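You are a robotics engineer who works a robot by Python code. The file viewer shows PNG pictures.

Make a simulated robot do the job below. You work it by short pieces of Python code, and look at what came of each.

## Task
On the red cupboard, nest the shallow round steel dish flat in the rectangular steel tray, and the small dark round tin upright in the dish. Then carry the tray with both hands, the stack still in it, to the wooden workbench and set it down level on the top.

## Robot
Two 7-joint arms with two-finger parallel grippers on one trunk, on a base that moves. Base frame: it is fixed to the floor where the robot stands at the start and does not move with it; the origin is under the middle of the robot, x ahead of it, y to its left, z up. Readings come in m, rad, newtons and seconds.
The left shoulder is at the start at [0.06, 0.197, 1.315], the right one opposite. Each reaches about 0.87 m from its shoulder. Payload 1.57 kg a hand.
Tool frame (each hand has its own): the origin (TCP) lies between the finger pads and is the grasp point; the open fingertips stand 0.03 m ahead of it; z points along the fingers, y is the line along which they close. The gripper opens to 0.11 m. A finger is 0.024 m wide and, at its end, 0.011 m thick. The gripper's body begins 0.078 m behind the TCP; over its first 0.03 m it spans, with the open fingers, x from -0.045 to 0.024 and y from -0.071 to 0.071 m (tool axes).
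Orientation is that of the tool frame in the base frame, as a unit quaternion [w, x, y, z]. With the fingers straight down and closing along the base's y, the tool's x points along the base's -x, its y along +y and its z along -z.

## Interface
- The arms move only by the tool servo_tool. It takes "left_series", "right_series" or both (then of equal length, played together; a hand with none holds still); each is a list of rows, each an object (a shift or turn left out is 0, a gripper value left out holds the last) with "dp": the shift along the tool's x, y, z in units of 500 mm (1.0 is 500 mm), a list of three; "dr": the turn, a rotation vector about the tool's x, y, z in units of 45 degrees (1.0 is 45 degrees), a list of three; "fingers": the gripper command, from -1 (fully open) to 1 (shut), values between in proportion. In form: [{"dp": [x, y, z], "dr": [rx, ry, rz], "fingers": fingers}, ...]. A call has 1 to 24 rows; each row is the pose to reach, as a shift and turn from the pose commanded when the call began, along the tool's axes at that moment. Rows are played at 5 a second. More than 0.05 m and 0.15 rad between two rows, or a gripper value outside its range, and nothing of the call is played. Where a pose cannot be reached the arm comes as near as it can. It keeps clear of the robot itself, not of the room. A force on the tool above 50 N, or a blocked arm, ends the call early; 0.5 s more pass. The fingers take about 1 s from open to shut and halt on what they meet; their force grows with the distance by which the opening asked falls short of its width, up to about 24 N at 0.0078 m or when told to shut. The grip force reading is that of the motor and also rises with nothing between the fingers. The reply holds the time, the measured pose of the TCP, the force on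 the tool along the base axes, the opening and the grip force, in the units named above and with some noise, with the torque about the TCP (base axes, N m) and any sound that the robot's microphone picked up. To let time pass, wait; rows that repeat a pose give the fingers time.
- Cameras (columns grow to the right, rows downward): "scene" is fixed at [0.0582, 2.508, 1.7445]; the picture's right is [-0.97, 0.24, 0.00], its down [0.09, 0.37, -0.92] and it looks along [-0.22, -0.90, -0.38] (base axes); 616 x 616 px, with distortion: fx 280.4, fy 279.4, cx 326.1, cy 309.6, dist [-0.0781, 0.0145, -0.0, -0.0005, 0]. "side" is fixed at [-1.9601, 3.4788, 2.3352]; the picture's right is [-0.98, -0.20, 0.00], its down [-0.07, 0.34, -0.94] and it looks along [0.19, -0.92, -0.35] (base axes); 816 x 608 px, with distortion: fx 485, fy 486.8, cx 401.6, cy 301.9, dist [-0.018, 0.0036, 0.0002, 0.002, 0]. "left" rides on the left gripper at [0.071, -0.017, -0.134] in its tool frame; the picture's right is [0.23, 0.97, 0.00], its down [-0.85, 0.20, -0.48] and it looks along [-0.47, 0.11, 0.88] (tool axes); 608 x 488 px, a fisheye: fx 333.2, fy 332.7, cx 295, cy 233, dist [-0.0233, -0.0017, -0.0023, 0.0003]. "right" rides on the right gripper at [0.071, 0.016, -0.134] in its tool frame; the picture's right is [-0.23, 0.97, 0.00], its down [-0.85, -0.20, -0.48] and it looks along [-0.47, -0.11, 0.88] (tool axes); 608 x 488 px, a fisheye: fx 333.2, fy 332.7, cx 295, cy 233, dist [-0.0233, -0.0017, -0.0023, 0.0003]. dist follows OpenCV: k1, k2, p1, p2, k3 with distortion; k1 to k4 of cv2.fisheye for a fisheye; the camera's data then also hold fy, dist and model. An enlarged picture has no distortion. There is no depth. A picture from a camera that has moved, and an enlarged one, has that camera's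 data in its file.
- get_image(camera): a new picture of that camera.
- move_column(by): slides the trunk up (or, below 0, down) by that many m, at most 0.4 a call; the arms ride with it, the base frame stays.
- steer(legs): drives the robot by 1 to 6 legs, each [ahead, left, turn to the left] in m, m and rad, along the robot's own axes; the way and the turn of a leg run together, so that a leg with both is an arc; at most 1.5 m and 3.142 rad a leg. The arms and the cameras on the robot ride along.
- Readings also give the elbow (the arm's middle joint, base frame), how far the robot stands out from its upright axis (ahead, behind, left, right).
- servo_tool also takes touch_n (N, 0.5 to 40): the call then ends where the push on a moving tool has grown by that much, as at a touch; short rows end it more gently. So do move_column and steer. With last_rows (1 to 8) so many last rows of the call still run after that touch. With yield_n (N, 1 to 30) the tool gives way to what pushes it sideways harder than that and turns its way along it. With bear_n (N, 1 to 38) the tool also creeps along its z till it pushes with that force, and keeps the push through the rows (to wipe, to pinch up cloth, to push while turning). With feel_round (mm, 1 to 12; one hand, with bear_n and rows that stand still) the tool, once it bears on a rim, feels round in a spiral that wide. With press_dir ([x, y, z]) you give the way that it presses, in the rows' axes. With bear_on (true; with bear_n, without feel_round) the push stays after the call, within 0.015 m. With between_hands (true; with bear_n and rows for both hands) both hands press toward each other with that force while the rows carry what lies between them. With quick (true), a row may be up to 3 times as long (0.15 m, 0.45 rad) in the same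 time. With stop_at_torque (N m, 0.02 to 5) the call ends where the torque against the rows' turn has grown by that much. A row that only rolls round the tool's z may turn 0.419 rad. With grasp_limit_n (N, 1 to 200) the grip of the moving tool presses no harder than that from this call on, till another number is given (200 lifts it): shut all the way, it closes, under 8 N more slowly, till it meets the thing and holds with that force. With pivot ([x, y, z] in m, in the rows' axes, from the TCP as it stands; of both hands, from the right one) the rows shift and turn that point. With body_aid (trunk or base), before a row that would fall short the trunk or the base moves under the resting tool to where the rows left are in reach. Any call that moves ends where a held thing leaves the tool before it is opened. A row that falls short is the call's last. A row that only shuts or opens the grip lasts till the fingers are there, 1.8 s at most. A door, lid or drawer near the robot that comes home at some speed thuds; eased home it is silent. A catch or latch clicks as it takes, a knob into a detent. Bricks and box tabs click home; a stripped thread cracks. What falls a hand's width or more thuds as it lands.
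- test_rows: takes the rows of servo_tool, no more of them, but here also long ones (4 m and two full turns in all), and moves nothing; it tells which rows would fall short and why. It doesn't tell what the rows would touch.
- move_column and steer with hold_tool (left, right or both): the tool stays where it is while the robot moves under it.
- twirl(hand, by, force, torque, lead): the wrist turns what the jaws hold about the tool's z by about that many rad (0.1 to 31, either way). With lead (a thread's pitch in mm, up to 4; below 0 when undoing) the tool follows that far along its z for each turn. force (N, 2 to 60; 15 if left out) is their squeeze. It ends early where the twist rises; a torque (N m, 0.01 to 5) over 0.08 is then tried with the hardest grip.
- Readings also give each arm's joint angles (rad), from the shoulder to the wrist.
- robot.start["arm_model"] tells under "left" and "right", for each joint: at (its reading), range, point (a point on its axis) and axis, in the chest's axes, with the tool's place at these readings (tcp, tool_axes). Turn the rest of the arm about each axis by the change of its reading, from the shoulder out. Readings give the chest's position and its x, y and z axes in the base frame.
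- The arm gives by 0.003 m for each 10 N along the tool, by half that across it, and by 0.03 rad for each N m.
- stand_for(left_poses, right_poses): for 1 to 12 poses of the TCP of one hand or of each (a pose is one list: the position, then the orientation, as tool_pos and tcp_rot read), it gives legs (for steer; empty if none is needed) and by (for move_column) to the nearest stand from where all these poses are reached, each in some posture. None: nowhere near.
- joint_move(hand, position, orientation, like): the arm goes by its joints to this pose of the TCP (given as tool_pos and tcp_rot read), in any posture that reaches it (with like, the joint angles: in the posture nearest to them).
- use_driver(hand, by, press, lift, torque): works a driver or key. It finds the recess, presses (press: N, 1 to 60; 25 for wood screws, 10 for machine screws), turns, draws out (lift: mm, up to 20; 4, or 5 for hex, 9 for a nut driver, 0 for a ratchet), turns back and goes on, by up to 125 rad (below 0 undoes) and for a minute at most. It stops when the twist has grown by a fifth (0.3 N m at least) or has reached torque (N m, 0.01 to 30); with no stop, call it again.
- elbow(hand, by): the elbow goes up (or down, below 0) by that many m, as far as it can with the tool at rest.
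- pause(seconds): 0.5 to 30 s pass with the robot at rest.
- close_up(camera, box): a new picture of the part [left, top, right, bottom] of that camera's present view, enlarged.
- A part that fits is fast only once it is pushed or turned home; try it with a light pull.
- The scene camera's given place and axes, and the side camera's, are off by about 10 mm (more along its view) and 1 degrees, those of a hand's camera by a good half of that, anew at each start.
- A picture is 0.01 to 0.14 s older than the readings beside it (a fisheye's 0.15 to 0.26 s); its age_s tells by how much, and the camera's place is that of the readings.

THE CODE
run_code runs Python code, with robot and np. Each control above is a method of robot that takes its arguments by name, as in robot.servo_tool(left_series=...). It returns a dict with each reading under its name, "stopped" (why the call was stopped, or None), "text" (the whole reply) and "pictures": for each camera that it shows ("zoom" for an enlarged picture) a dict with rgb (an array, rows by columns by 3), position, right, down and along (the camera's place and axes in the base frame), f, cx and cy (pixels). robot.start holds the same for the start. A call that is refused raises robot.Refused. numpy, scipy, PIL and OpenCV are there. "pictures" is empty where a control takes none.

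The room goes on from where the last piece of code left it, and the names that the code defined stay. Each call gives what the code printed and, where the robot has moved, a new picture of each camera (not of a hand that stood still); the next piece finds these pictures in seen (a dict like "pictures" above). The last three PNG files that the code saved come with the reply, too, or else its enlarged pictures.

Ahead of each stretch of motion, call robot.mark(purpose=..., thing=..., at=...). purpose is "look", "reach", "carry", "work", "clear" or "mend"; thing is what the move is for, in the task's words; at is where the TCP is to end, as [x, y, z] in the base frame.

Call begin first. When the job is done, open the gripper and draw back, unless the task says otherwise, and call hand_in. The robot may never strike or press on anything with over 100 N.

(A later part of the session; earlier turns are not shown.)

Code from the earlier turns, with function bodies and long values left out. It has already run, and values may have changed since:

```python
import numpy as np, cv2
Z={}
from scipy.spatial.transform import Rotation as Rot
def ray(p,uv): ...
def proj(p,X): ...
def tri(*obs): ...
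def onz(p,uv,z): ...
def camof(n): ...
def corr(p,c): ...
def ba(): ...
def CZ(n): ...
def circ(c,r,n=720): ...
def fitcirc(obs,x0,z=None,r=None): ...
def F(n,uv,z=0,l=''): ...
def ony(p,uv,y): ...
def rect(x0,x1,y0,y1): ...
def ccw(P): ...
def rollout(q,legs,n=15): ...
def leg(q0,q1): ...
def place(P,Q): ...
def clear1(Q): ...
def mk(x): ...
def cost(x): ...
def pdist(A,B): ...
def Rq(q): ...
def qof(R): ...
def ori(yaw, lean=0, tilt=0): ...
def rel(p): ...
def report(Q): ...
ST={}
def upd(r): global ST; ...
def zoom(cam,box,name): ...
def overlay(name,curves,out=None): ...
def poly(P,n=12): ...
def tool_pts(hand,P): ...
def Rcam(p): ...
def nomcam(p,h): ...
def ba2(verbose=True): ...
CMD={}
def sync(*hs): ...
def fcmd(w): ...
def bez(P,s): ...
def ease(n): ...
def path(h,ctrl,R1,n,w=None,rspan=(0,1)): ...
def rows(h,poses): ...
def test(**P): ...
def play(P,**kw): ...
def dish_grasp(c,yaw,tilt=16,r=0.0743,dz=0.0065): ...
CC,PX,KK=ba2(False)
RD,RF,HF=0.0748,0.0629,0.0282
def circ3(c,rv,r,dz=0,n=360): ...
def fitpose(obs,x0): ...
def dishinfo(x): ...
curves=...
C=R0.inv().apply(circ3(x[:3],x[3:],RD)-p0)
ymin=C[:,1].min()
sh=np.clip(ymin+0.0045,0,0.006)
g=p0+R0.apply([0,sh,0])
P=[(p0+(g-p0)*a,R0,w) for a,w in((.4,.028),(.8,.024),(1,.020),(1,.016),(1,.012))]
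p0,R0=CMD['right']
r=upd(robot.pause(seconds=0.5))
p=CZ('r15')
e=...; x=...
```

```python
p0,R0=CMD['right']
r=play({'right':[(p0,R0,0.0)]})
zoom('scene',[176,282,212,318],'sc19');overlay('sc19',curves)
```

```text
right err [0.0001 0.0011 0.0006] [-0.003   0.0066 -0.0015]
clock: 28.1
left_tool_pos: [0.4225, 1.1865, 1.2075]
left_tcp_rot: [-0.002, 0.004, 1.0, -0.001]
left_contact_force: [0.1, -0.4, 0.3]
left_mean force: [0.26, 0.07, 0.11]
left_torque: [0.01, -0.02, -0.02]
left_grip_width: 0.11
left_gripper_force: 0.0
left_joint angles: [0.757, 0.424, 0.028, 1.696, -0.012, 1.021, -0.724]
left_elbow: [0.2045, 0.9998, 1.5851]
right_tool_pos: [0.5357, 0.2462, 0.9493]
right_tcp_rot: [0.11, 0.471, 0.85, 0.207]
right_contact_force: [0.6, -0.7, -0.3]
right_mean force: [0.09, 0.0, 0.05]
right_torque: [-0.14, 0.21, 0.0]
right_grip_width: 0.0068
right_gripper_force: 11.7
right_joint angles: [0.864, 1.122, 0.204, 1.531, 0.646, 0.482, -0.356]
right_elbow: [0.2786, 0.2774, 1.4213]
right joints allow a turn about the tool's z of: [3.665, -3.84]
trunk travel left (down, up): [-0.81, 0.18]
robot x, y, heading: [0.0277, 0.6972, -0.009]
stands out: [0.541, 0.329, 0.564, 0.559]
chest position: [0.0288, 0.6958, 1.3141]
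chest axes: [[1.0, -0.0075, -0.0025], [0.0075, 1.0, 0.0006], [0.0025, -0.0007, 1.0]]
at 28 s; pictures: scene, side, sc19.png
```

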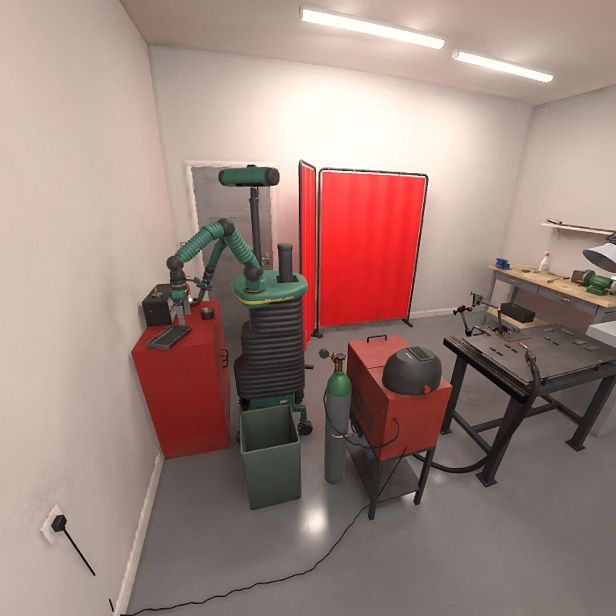

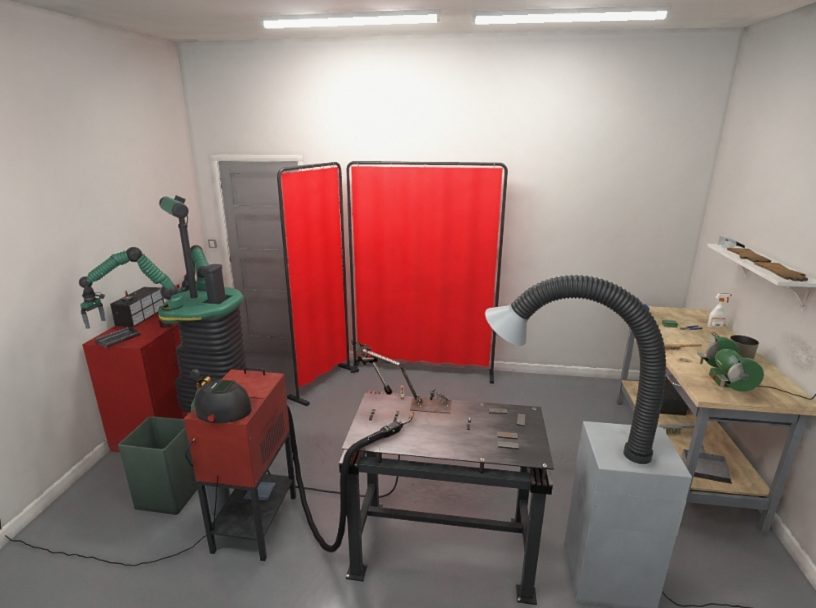

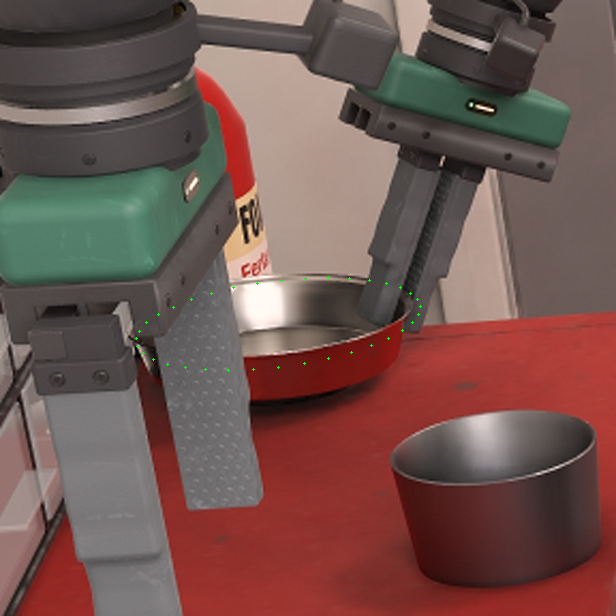

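```python
def brief(r,hs=('right',)):
    print('t',r['clock'],'stopped',r['stopped'])
    for h in hs: print({k[len(h)+1:]:v for k,v in r.items() if k.startswith(h+'_')})
    for l in r['text'].split('\n'):
        if not l.startswith(('left','right','clock','chest','trunk','robot x','stands')): print('  >',l)
def play(P,**kw):
    r=upd(robot.servo_tool(**{h+'_series':rows(h,p) for h,p in P.items()},**kw))
    for h,p in P.items():
        if r['stopped']: sync(h)
        else: CMD[h]=(np.array(p[-1][0]),p[-1][1])
        print(h,'err',np.array(ST[h+'_tool_pos'])-p[-1][0],(Rq(ST[h+'_tcp_rot'])*p[-1][1].inv()).as_rotvec())
    brief(r,list(P));return r
r=play({'right':[(p0,R0,0.0)]},grasp_limit_n=30)
if ST['right_gripper_force']<15:
    r=play({'right':[(p0,R0,0.013),(p0,R0,0.0)]},grasp_limit_n=200)
zoom('scene',[176,282,212,318],'sc19');overlay('sc19',curves)
zoom('right',[270,25,540,295],'r16')
```

```text
right err [0.0001 0.0011 0.0006] [-0.003   0.0066 -0.0015]
t 28.4 stopped None
{'tool_pos': [0.5357, 0.2462, 0.9493], 'tcp_rot': [0.11, 0.471, 0.85, 0.207], 'contact_force': [0.3, 0.5, -1.2], 'mean force': [0.15, 0.01, 0.45], 'torque': [-0.13, 0.24, 0.06], 'grip_width': 0.0068, 'gripper_force': 11.7, 'joint angles': [0.864, 1.122, 0.204, 1.531, 0.646, 0.482, -0.358], 'elbow': [0.2786, 0.2774, 1.4213]}
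right err [-0.0001  0.0017  0.0007] [ 0.0013  0.0065 -0.0007]
t 29.6 stopped None
{'tool_pos': [0.5355, 0.2468, 0.9494], 'tcp_rot': [0.109, 0.471, 0.85, 0.209], 'contact_force': [1.1, 0.9, 0.5], 'mean force': [-0.01, 0.35, -1.0], 'torque': [-0.25, 0.39, 0.03], 'grip_width': 0.0061, 'gripper_force': 23.9, 'joint angles': [0.864, 1.122, 0.202, 1.531, 0.646, 0.485, -0.354], 'elbow': [0.2786, 0.2774, 1.4213]}
at 30 s; pictures: scene, side, sc19.png, r16.png
```

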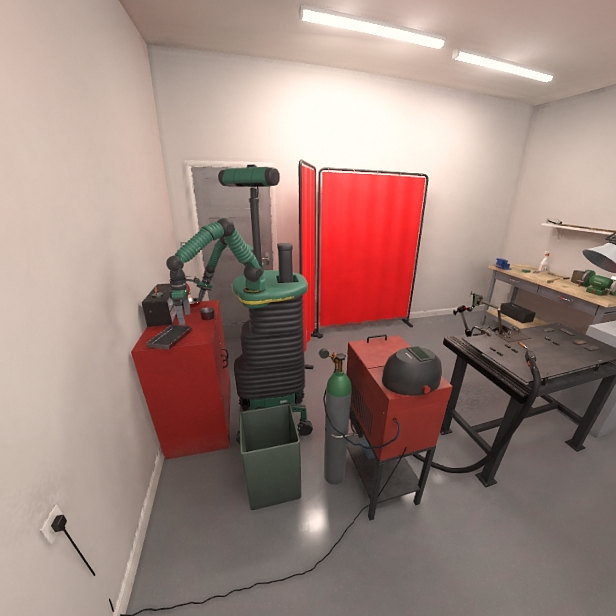

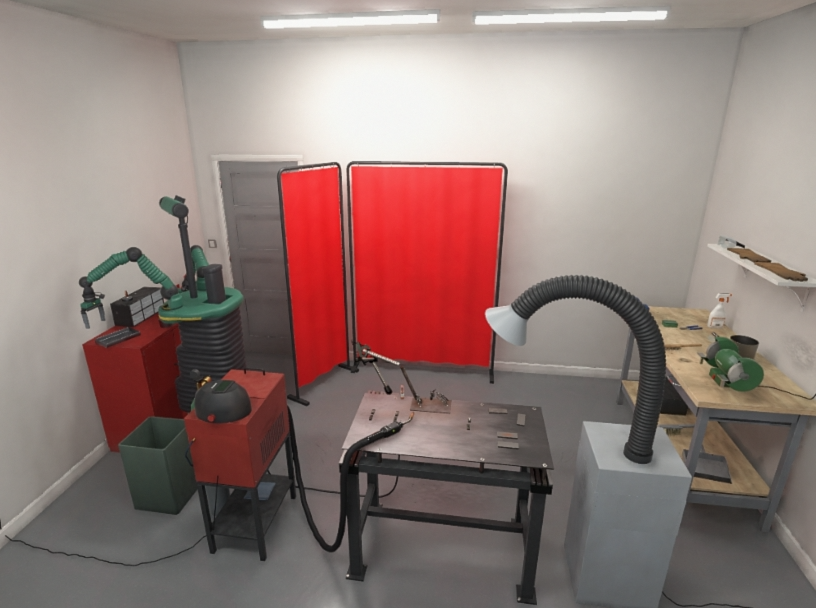

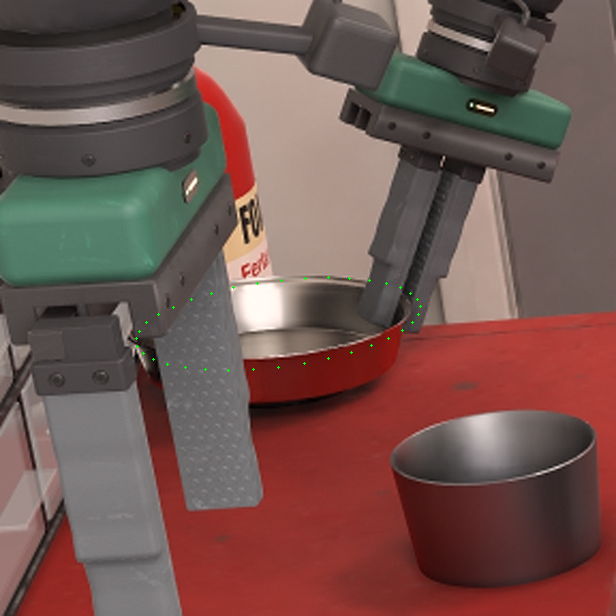

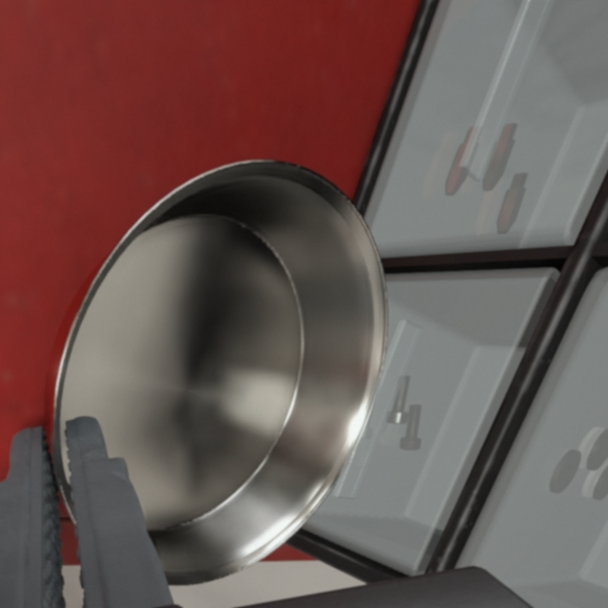

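```python
TC=np.mean([PX[k] for k in['tA','tB','tC','tD']],0)
u=(PX['tA']+PX['tB']-PX['tC']-PX['tD'])/2;u[2]=0;TL=np.linalg.norm(u);u/=TL;n=np.array([u[1],-u[0],0]);tyaw=np.degrees(np.arctan2(n[1],n[0]))
print(TC,u,TL,tyaw,(PX['tA']+PX['tD']-PX['tC']-PX['tB'])@n/2)
robot.mark(purpose='carry',thing='shallow round steel dish',at=[float(a) for a in TC-0.076*u+[0,0,0.025]])
p0,R0=CMD['right']
P=path('right',[p0+[0,0,0.025],p0+[-0.015,0.004,0.045]],None,7)
r=play({'right':P})
zoom('scene',[176,278,212,314],'sc20')
zoom('right',[270,25,540,295],'r17')
```

```text
[0.6267 0.8353 0.9277] [0.3455 0.9384 0.    ] 0.2468400255581525 -20.210343412795616 0.14715171903878083
right err [-0.0009 -0.0012  0.0018] [ 0.0023 -0.0029  0.0065]
t 31.9 stopped None
{'tool_pos': [0.5197, 0.2479, 0.9955], 'tcp_rot': [0.112, 0.467, 0.851, 0.212], 'contact_force': [-0.2, -0.3, -2.8], 'torque': [-0.16, 0.19, 0.02], 'grip_width': 0.0047, 'gripper_force': 25.0, 'joint angles': [0.901, 0.979, 0.216, 1.656, 0.646, 0.506, -0.358], 'elbow': [0.2584, 0.2866, 1.4585]}
at 32 s; pictures: scene, right, side, sc20.png, r17.png
```

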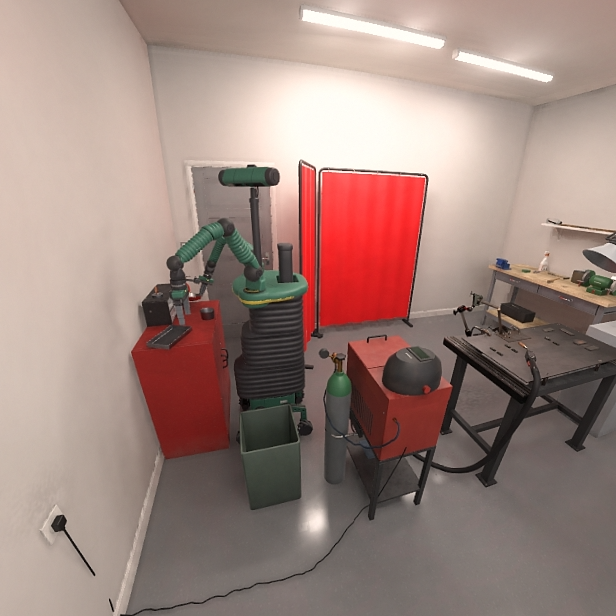

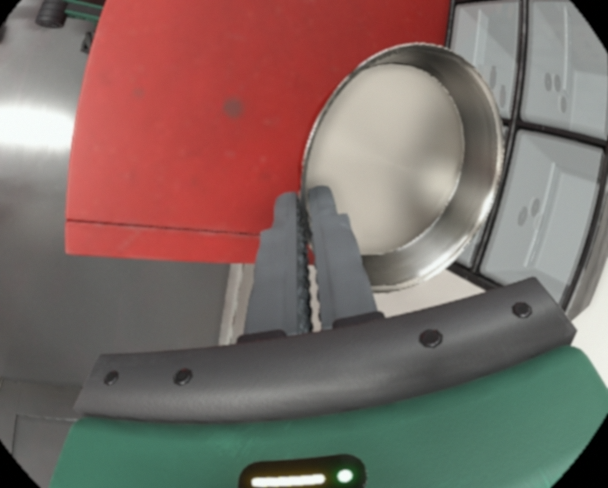

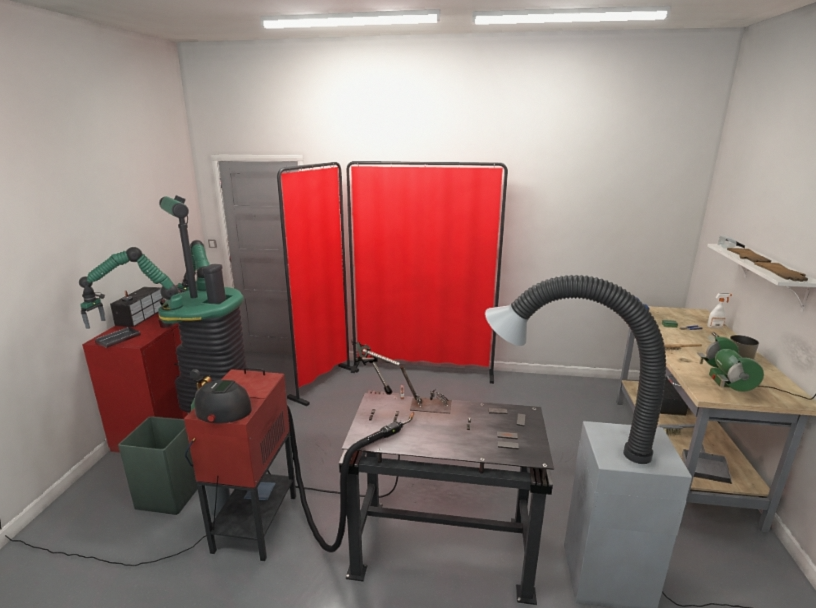

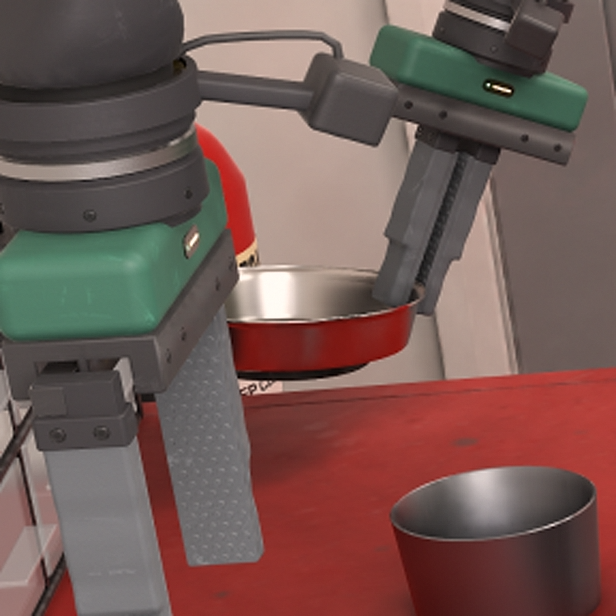

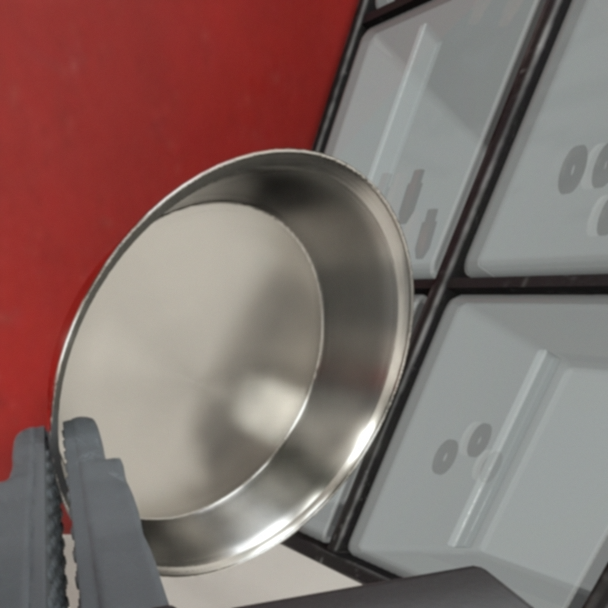

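```python
p=CZ('r17')
x,e=fitpose([(p,RD,0,[(51,420),(413,298),(290,149),(360,463),(185,576),(285,538),(130,231)]),(p,RF,-HF,[(323,325),(220,201),(270,461),(165,519)]),(CZ('sc20'),RD,0,[(260,319),(350,317),(290,265),(427,294)])],[.58,.28,.99,0.,0.])
print(e);dishinfo(x)
def inhand(x):
    Rt=Rq(ST['right_tcp_rot']);pt=np.array(ST['right_tool_pos'])
    return Rt.inv().apply(x[:3]-pt),Rt.inv().apply(Rot.from_rotvec([x[3],x[4],0]).apply([0,0,1]))
ct,nt=inhand(x)
def place_pose(c,ct,nt,dirv):
    d=ct-nt*(ct@nt);d/=np.linalg.norm(d)
    R=Rot.align_vectors([[0,0,1],dirv],[nt,d])[0];return np.array(c)-R.apply(ct),R
gp,Rp=place_pose([TC[0],TC[1],0.943+0.05],ct,nt,u);print(gp,Rp.as_matrix())
p0,R0=CMD['right']
P=path('right',[p0+[-0.01,0.05,0.07],[0.505,0.55,1.06],[0.545,0.72,1.06],gp+[0,0,0.06],gp],Rp,22,rspan=(0,0.8))
for pp,R,_ in P: print(pp,pp+R.apply(ct))
test(right=P+[(gp-[0,0,.052],Rp,None)])
```

```text
[ 1.4  0.8  1.3 -1.6  2.2  0.5 -0.2  1.5 -1.1 -0.7  0.2  2.2 -0.8 -1.7 -1.6]
[ 0.5855  0.291   0.9921  0.1312 -0.0772] [ 7.5151 -4.4254]
[-0.0002 -0.0023  0.0141] [0.5482 0.2271 0.9808]
[-0.0001  0.0013  0.0175] [0.5506 0.2312 0.9795]
[ 0.0017 -0.0007  0.0446] [0.5563 0.241  0.9547]
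[0.0029 0.0154 0.0673] [0.5689 0.2626 0.9426]
normal in tool [-0.0613  0.3407 -0.9382] centre in tool [0.0008 0.068  0.0396]
[0.5999 0.7626 1.007 ] [[-0.937   0.3043  0.1718]
 [ 0.344   0.8896  0.3006]
 [-0.0613  0.3407 -0.9382]]
[0.5199 0.253  0.9984] [0.5856 0.2962 0.9946]
[0.5187 0.2619 1.0063] [0.5837 0.3062 1.0024]
[0.5173 0.2771 1.0156] [0.5811 0.323  1.0113]
[0.5161 0.2989 1.0248] [0.5782 0.347  1.02  ]
[0.5152 0.3273 1.0331] [0.5753 0.3779 1.0277]
[0.5151 0.3588 1.0398] [0.5727 0.4121 1.0337]
[0.5157 0.3906 1.0448] [0.5708 0.4465 1.038 ]
[0.517  0.4226 1.0487] [0.5694 0.4809 1.0412]
[0.519  0.4546 1.0517] [0.5686 0.5152 1.0435]
[0.5216 0.4867 1.054 ] [0.5684 0.5494 1.045 ]
[0.5251 0.5187 1.0558] [0.5689 0.5834 1.046 ]
[0.5293 0.5506 1.057 ] [0.57   0.6171 1.0465]
[0.5345 0.5824 1.0578] [0.572  0.6507 1.0464]
[0.5406 0.614  1.058 ] [0.5749 0.6838 1.0459]
[0.548  0.6454 1.0577] [0.579  0.7166 1.0447]
[0.5568 0.6764 1.0564] [0.5845 0.7488 1.0426]
[0.5675 0.7066 1.0536] [0.5943 0.7793 1.0396]
[0.5795 0.7331 1.0481] [0.6063 0.8058 1.034 ]
[0.5905 0.7515 1.0384] [0.6173 0.8242 1.0243]
[0.5975 0.7603 1.0247] [0.6243 0.833  1.0107]
[0.5997 0.7624 1.0132] [0.6264 0.8351 0.9991]
[0.5999 0.7626 1.007 ] [0.6267 0.8353 0.993 ]
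every row is in reach
at 32 s; pictures: scene, side
```

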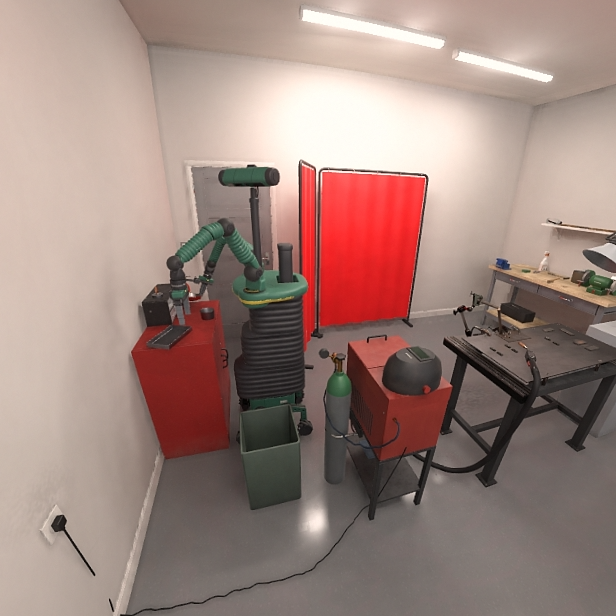

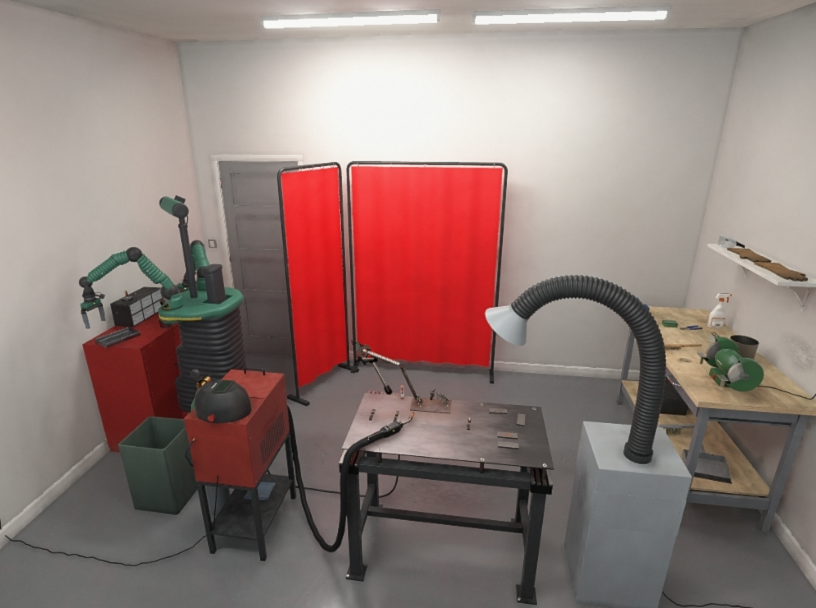

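```python
gp,Rp=place_pose([TC[0],TC[1],0.943+0.042],ct,nt,u)
P=path('right',[p0+[-0.06,0.03,0.08],[0.45,0.55,1.07],[0.50,0.73,1.07],gp+[0,0,0.065],gp],Rp,22,rspan=(0,0.8))
print(np.array([pp+R.apply(ct) for pp,R,_ in P])[::2])
r=play({'right':P})
TRc=poly([PX[k] for k in['tA','tB','tC','tD']])
def dishworld():
    Rt=Rq(ST['right_tcp_rot']);pt=np.array(ST['right_tool_pos']);nn=Rt.apply(nt)
    return np.r_[pt+Rt.apply(ct),-nn[1],nn[0]]
xw=dishworld();print(xw);curves=[TRc,circ3(xw[:3],xw[3:],RD,0,37)]
zoom('scene',[140,305,196,356],'sc21');overlay('sc21',curves)
zoom('side',[92,308,146,358],'si21');overlay('si21',curves)
zoom('left',[0,120,180,300],'l9');overlay('l9',curves)
```

```text
[[0.5826 0.2946 0.9948]
 [0.5655 0.3169 1.0139]
 [0.5459 0.3716 1.0338]
 [0.5329 0.4437 1.046 ]
 [0.5272 0.5167 1.052 ]
 [0.5277 0.5892 1.0544]
 [0.5345 0.6602 1.0537]
 [0.5492 0.7284 1.0497]
 [0.5771 0.7898 1.04  ]
 [0.6128 0.8275 1.0185]
 [0.6262 0.8352 0.9915]]
right err [-0.0026  0.0009  0.0001] [ 0.0006 -0.0047  0.0034]
t 37.5 stopped None
{'tool_pos': [0.5973, 0.7635, 0.9991], 'tcp_rot': [0.062, 0.165, 0.97, 0.166], 'contact_force': [0.2, 0.4, -2.6], 'torque': [-0.19, 0.09, -0.02], 'grip_width': 0.0047, 'gripper_force': 24.1, 'joint angles': [-0.377, 1.016, 0.019, 1.449, 0.496, 0.436, 0.29], 'elbow': [0.3476, 0.6028, 1.4475]}
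[ 0.6239  0.8363  0.9853  0.0006 -0.0047]
at 37 s; pictures: scene, right, side, sc21.png, si21.png, l9.png
```

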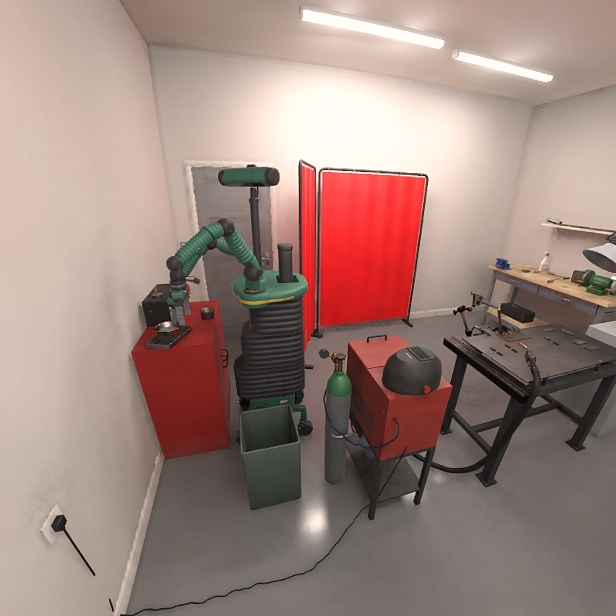

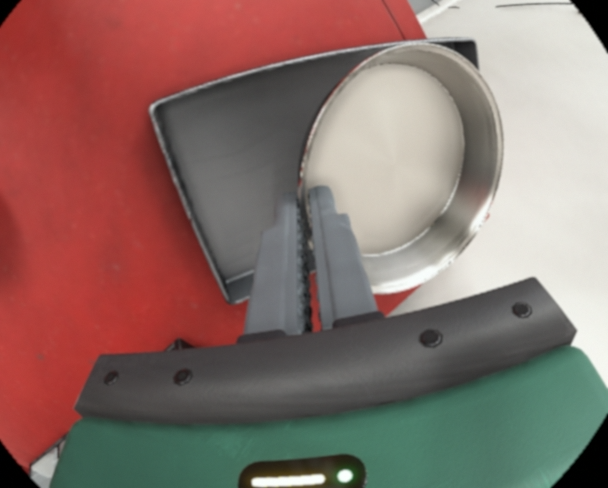

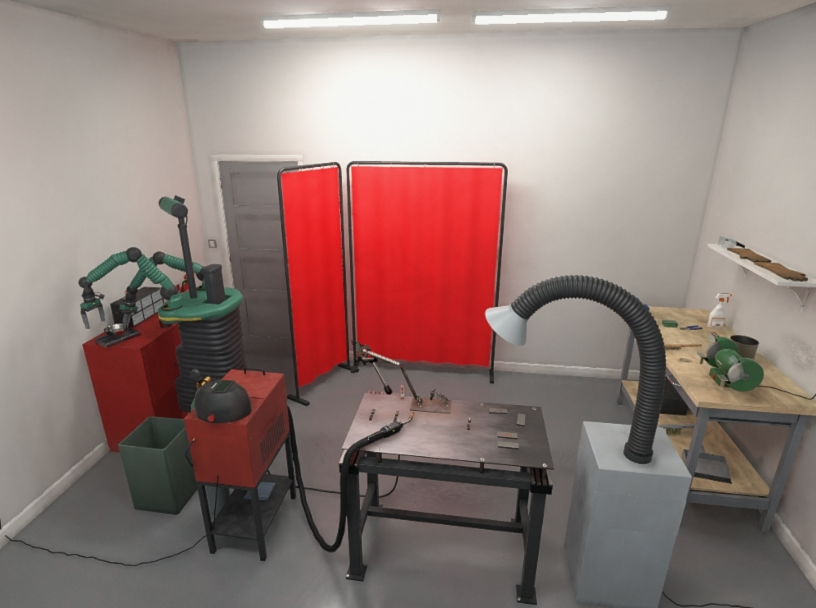

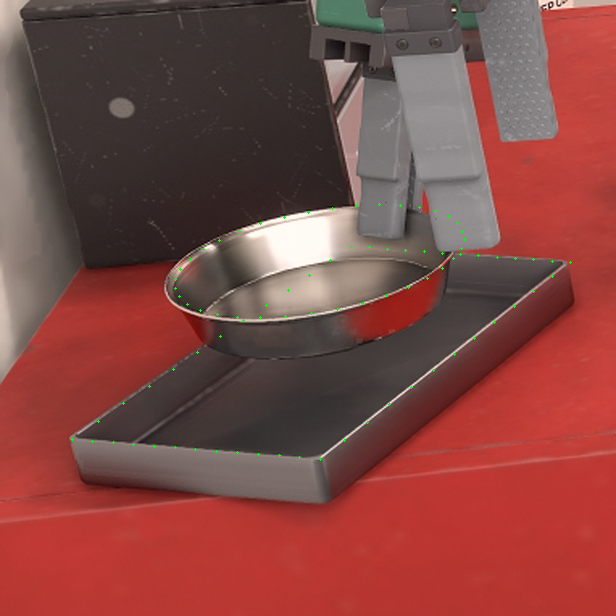

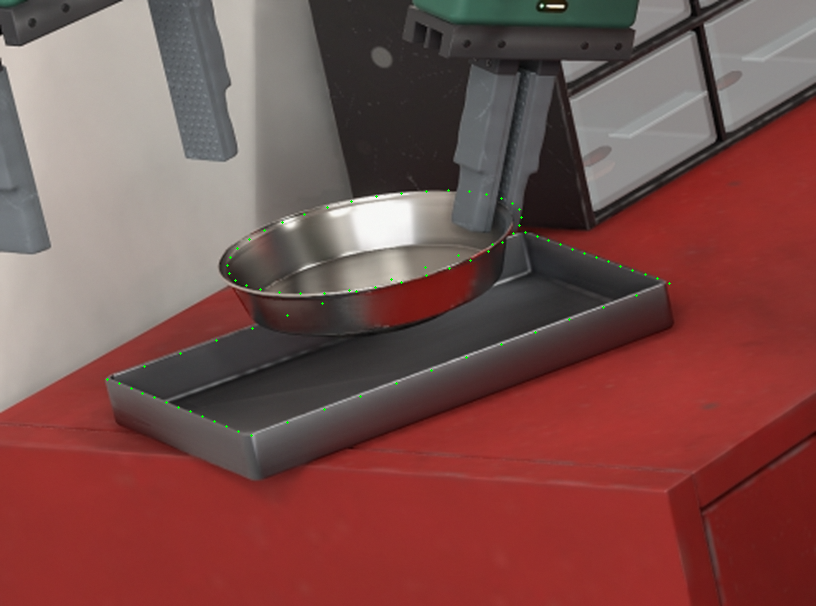

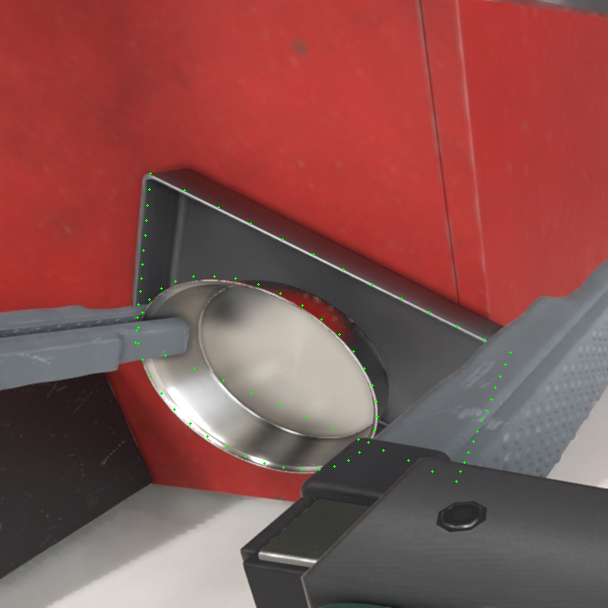

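```python
x,e=fitpose([(CZ('sc21'),RD,0,[(164,286),(250,321),(340,206),(380,299),(230,234),(450,258)]),(CZ('si21'),RD,0,[(219,267),(521,218),(430,190),(300,295),(290,216),(440,273)]),(CZ('l9'),RD,0,[(207,279),(378,414),(300,472),(190,428)])],xw)
print(x,e,(x[:3]-TC)@n,(x[:3]-TC)@u)
Z['r_full7']=seen['right'];p=CZ('r_full7')
tc=onz(p,[(149,107),(229,303),(476,39)],TC[2]);print(tc-np.array([PX['tC'],PX['tD'],PX['tB']]))
print('hand cam lateral',(xw[:3]-TC-(tc-np.array([PX['tC'],PX['tD'],PX['tB']])).mean(0))@n)
d=TC-x[:3];d[2]=0
if np.linalg.norm(d)<0.006 and np.linalg.norm(x[3:])<0.04:
    p0,R0=CMD['right']
    r=play({'right':path('right',[p0+d+[0,0,-.01],p0+d+[0,0,-0.032]],None,6)})
    zoom('scene',[140,305,196,356],'sc22');overlay('sc22',[TRc])
    zoom('left',[0,120,180,300],'l10')
```

```text
[ 0.6286  0.8348  0.9834 -0.0064 -0.021 ] [-2.4 -0.7 -1.3  0.2  1.8 -0.  -3.7 -4.4 -0.5  0.6 -0.2  0.1 -1.5 -0.4  1.2 -0.3] 0.001940040527724647 0.00019382077103943
[[ 0.0002 -0.0023  0.    ]
 [-0.0026 -0.0023 -0.0004]
 [-0.0002 -0.0007  0.0003]]
hand cam lateral -0.002730056480319756
right err [-0.0019  0.0009  0.002 ] [ 0.0006 -0.0047  0.0034]
t 38.8 stopped None
{'tool_pos': [0.5961, 0.764, 0.969], 'tcp_rot': [0.062, 0.165, 0.97, 0.166], 'contact_force': [0.4, -0.4, -2.7], 'torque': [-0.18, 0.1, -0.03], 'grip_width': 0.0047, 'gripper_force': 23.8, 'joint angles': [-0.365, 1.089, 0.042, 1.421, 0.501, 0.391, 0.267], 'elbow': [0.3589, 0.6037, 1.428]}
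at 39 s; pictures: scene, right, side, sc22.png, l10.png
```

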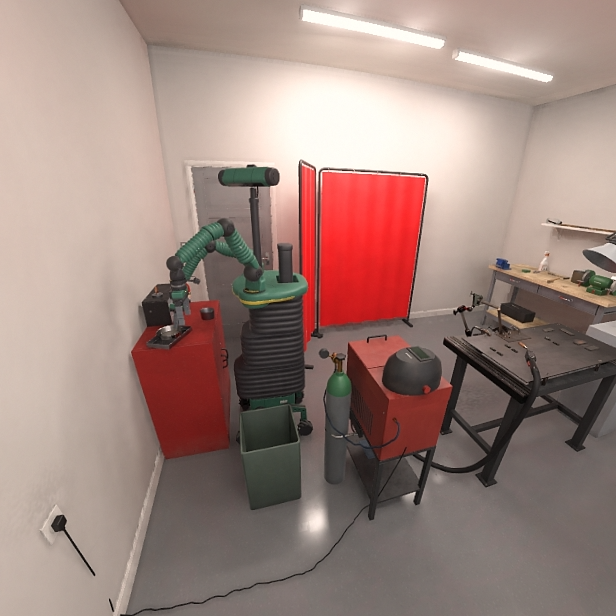

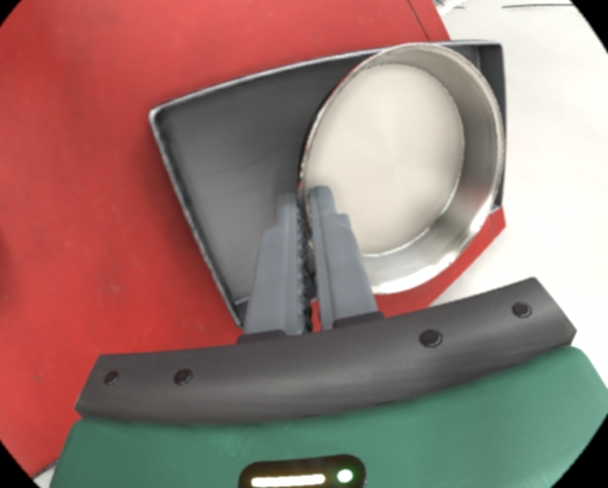

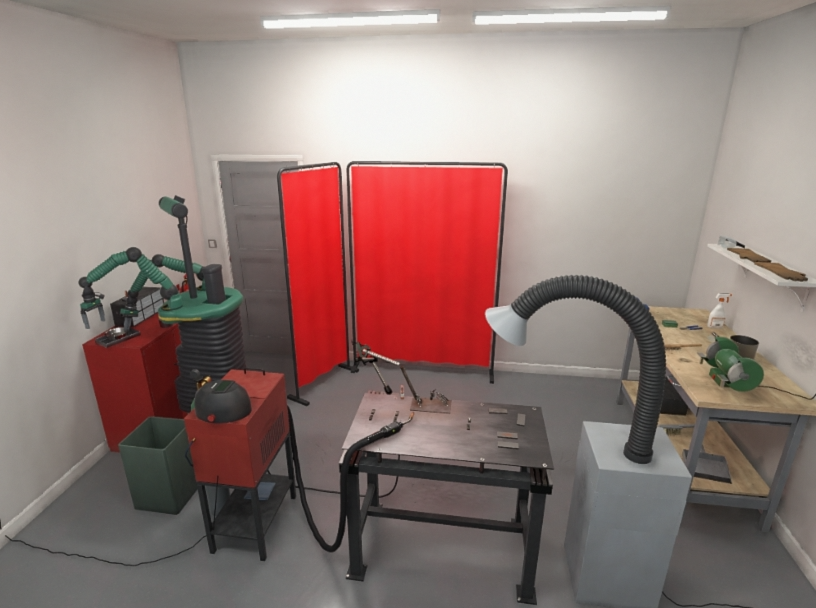

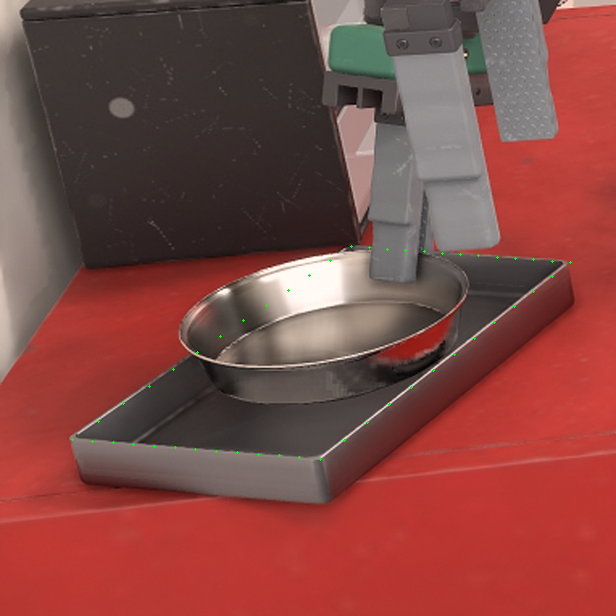

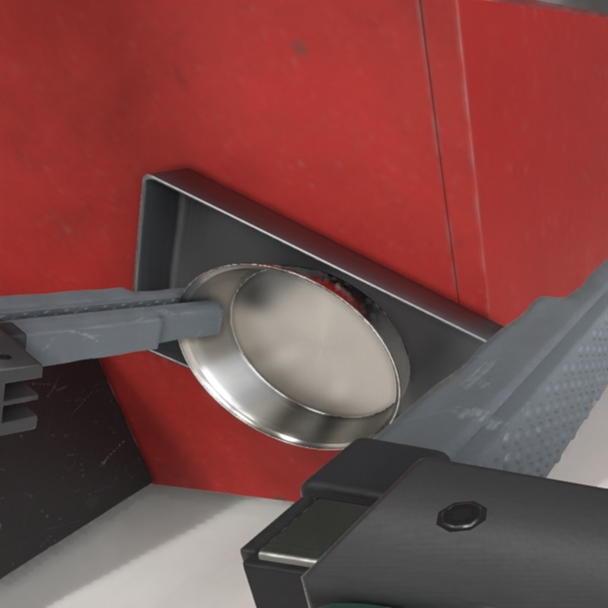

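```python
p0,R0=CMD['right']
P=[(p0+n*0.001*min(1,k/2)+[0,0,-0.002*k],R0,None) for k in range(1,9)]
r=play({'right':P},touch_n=3)
zoom('scene',[140,305,196,356],'sc23');overlay('sc23',[TRc,circ([TC[0],TC[1],0.9425],RD,37)])
zoom('side',[92,308,146,358],'si23');overlay('si23',[TRc,circ([TC[0],TC[1],0.9425],RD,37)])
```

```text
right err [-0.0014  0.0012  0.0076] [ 0.0006 -0.0047  0.0034]
t 40.7 stopped stopped in row 7 (right hand): the force on the tool changed by as much as was asked; the commanded pose now lies on the row's line, as far along as the tool got
{'tool_pos': [0.5976, 0.764, 0.9586], 'tcp_rot': [0.062, 0.165, 0.97, 0.166], 'contact_force': [-0.7, -0.5, -2.9], 'torque': [-0.19, 0.1, 0.01], 'grip_width': 0.0047, 'gripper_force': 23.4, 'joint angles': [-0.356, 1.115, 0.049, 1.407, 0.501, 0.38, 0.258], 'elbow': [0.362, 0.6018, 1.4181]}
  > stopped in row 7 (right hand): the force on the tool changed by as much as was asked; the commanded pose now lies on the row's line, as far along as the tool got
at 41 s; pictures: scene, right, side, sc23.png, si23.png
```

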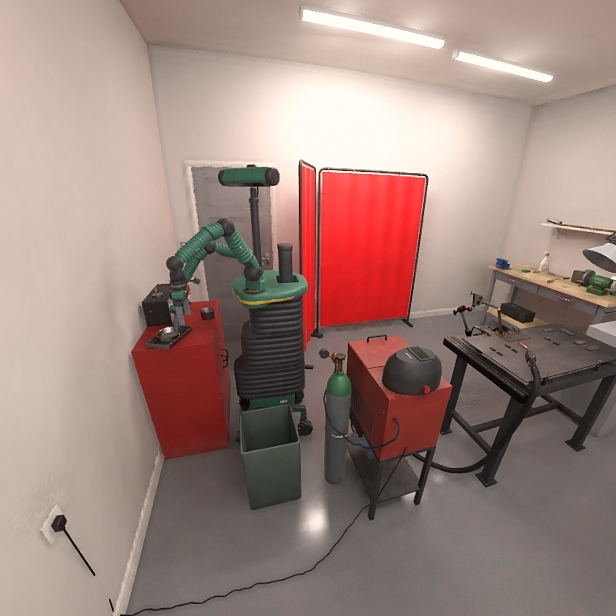

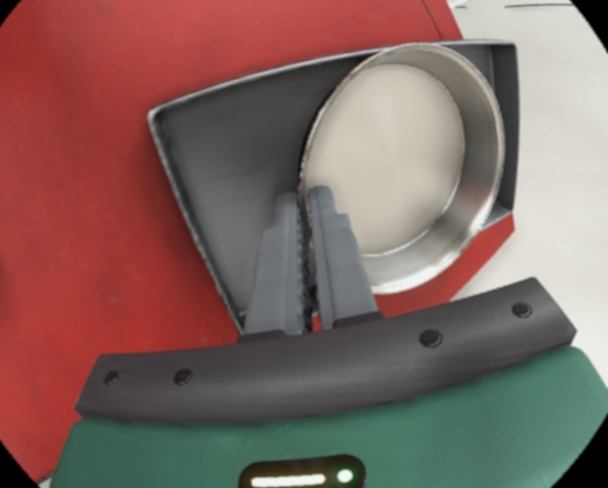

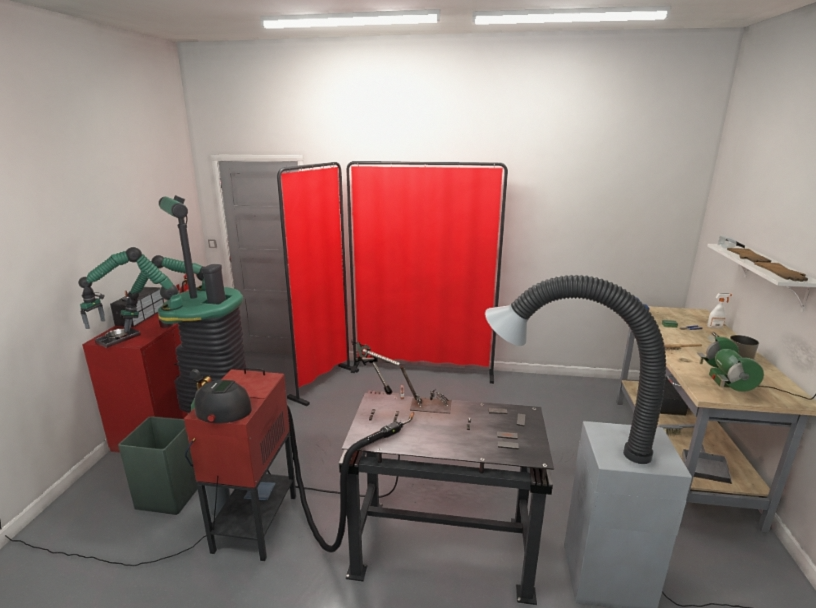

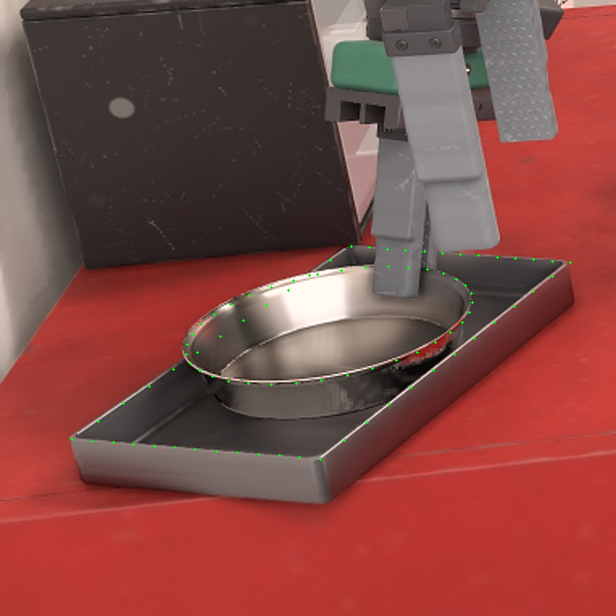

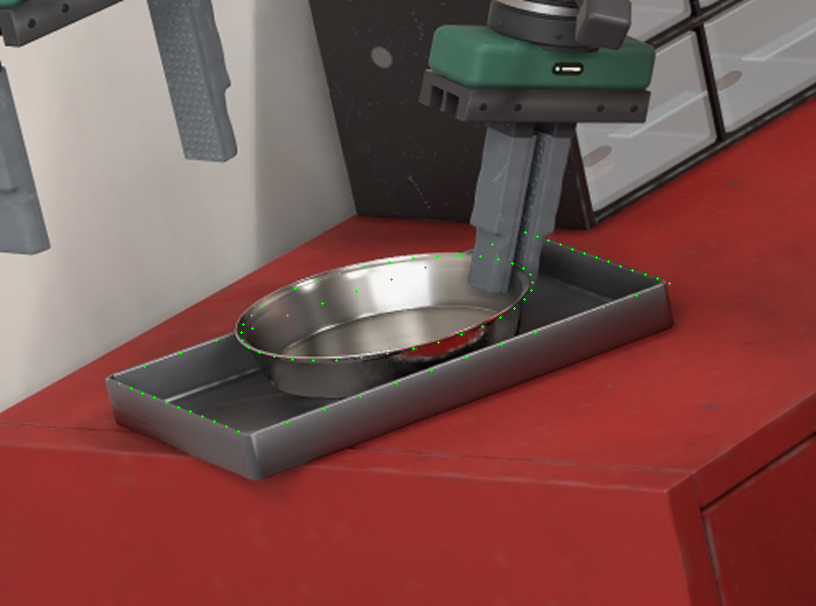

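```python
p0,R0=CMD['right'];zt=R0.as_matrix()[:,2]
robot.mark(purpose='clear',thing='shallow round steel dish',at=[float(a) for a in p0-0.05*zt])
r=play({'right':[(p0+[0,0,-.001],R0,None),(p0+[0,0,-.001],R0,0.03)]})
Rt_=ori(10,18);zt2=Rt_.as_matrix()[:,2]
gt=KK['tin'][:3]-0.005*zt2;pret=gt-0.05*zt2
p0,R0=CMD['right']
P=path('right',[p0-0.11*zt,p0-0.13*zt,pret-0.09*zt2,pret],Rt_,16,w=0.11,rspan=(0.17,0.95))
for pp,R,w in P: print(pp,round(w,3))
if ST['right_grip_width']>0.025 and 'every row' in test(right=P+[(gt,Rt_,None)])['text']:
    robot.mark(purpose='reach',thing='small dark round tin',at=[float(a) for a in gt])
    r=play({'right':P})
zoom('scene',[140,305,196,356],'sc24');overlay('sc24',[TRc,circ([TC[0],TC[1],0.9425],RD,37)])
zoom('right',[170,60,450,340],'r18');overlay('r18',[circ(KK['tin'][:3],KK['tin'][3],37)])
```

```text
right err [-0.0003 -0.0006 -0.0004] [ 0.0005  0.0023 -0.0016]
t 41.5 stopped None
{'tool_pos': [0.5973, 0.7634, 0.9572], 'tcp_rot': [0.061, 0.166, 0.97, 0.166], 'contact_force': [0.2, 0.8, 0.9], 'torque': [0.01, -0.02, 0.02], 'grip_width': 0.0297, 'gripper_force': 0.0, 'joint angles': [-0.361, 1.121, 0.045, 1.4, 0.499, 0.384, 0.264], 'elbow': [0.3626, 0.6043, 1.4193]}
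[0.5965 0.7621 0.9636] 0.03
[0.594  0.7579 0.9762] 0.03
[0.5899 0.7512 0.9952] 0.03
[0.582  0.7401 1.0193] 0.032
[0.5698 0.725  1.04  ] 0.042
[0.5538 0.7066 1.0544] 0.053
[0.5358 0.6867 1.0635] 0.063
[0.5169 0.6661 1.0686] 0.074
[0.4977 0.6452 1.0707] 0.084
[0.4786 0.6242 1.0701] 0.095
[0.4599 0.6031 1.0668] 0.105
[0.442  0.5822 1.0597] 0.11
[0.427  0.5629 1.0469] 0.11
[0.4209 0.552  1.0308] 0.11
[0.4216 0.5492 1.0178] 0.11
[0.4232 0.5492 1.0116] 0.11
every row is in reach
right err [-0.0009 -0.0006  0.0012] [ 0.0008 -0.0002 -0.0001]
t 45.0 stopped None
{'tool_pos': [0.4223, 0.5486, 1.0128], 'tcp_rot': [0.156, -0.086, 0.984, 0.014], 'contact_force': [-0.2, 0.5, -0.7], 'torque': [0.01, -0.04, -0.01], 'grip_width': 0.1097, 'gripper_force': 0.1, 'joint angles': [-0.052, 0.606, 0.091, 2.464, 0.127, -0.241, -0.194], 'elbow': [0.2937, 0.5137, 1.551]}
at 45 s; pictures: scene, right, side, sc24.png, r18.png
```

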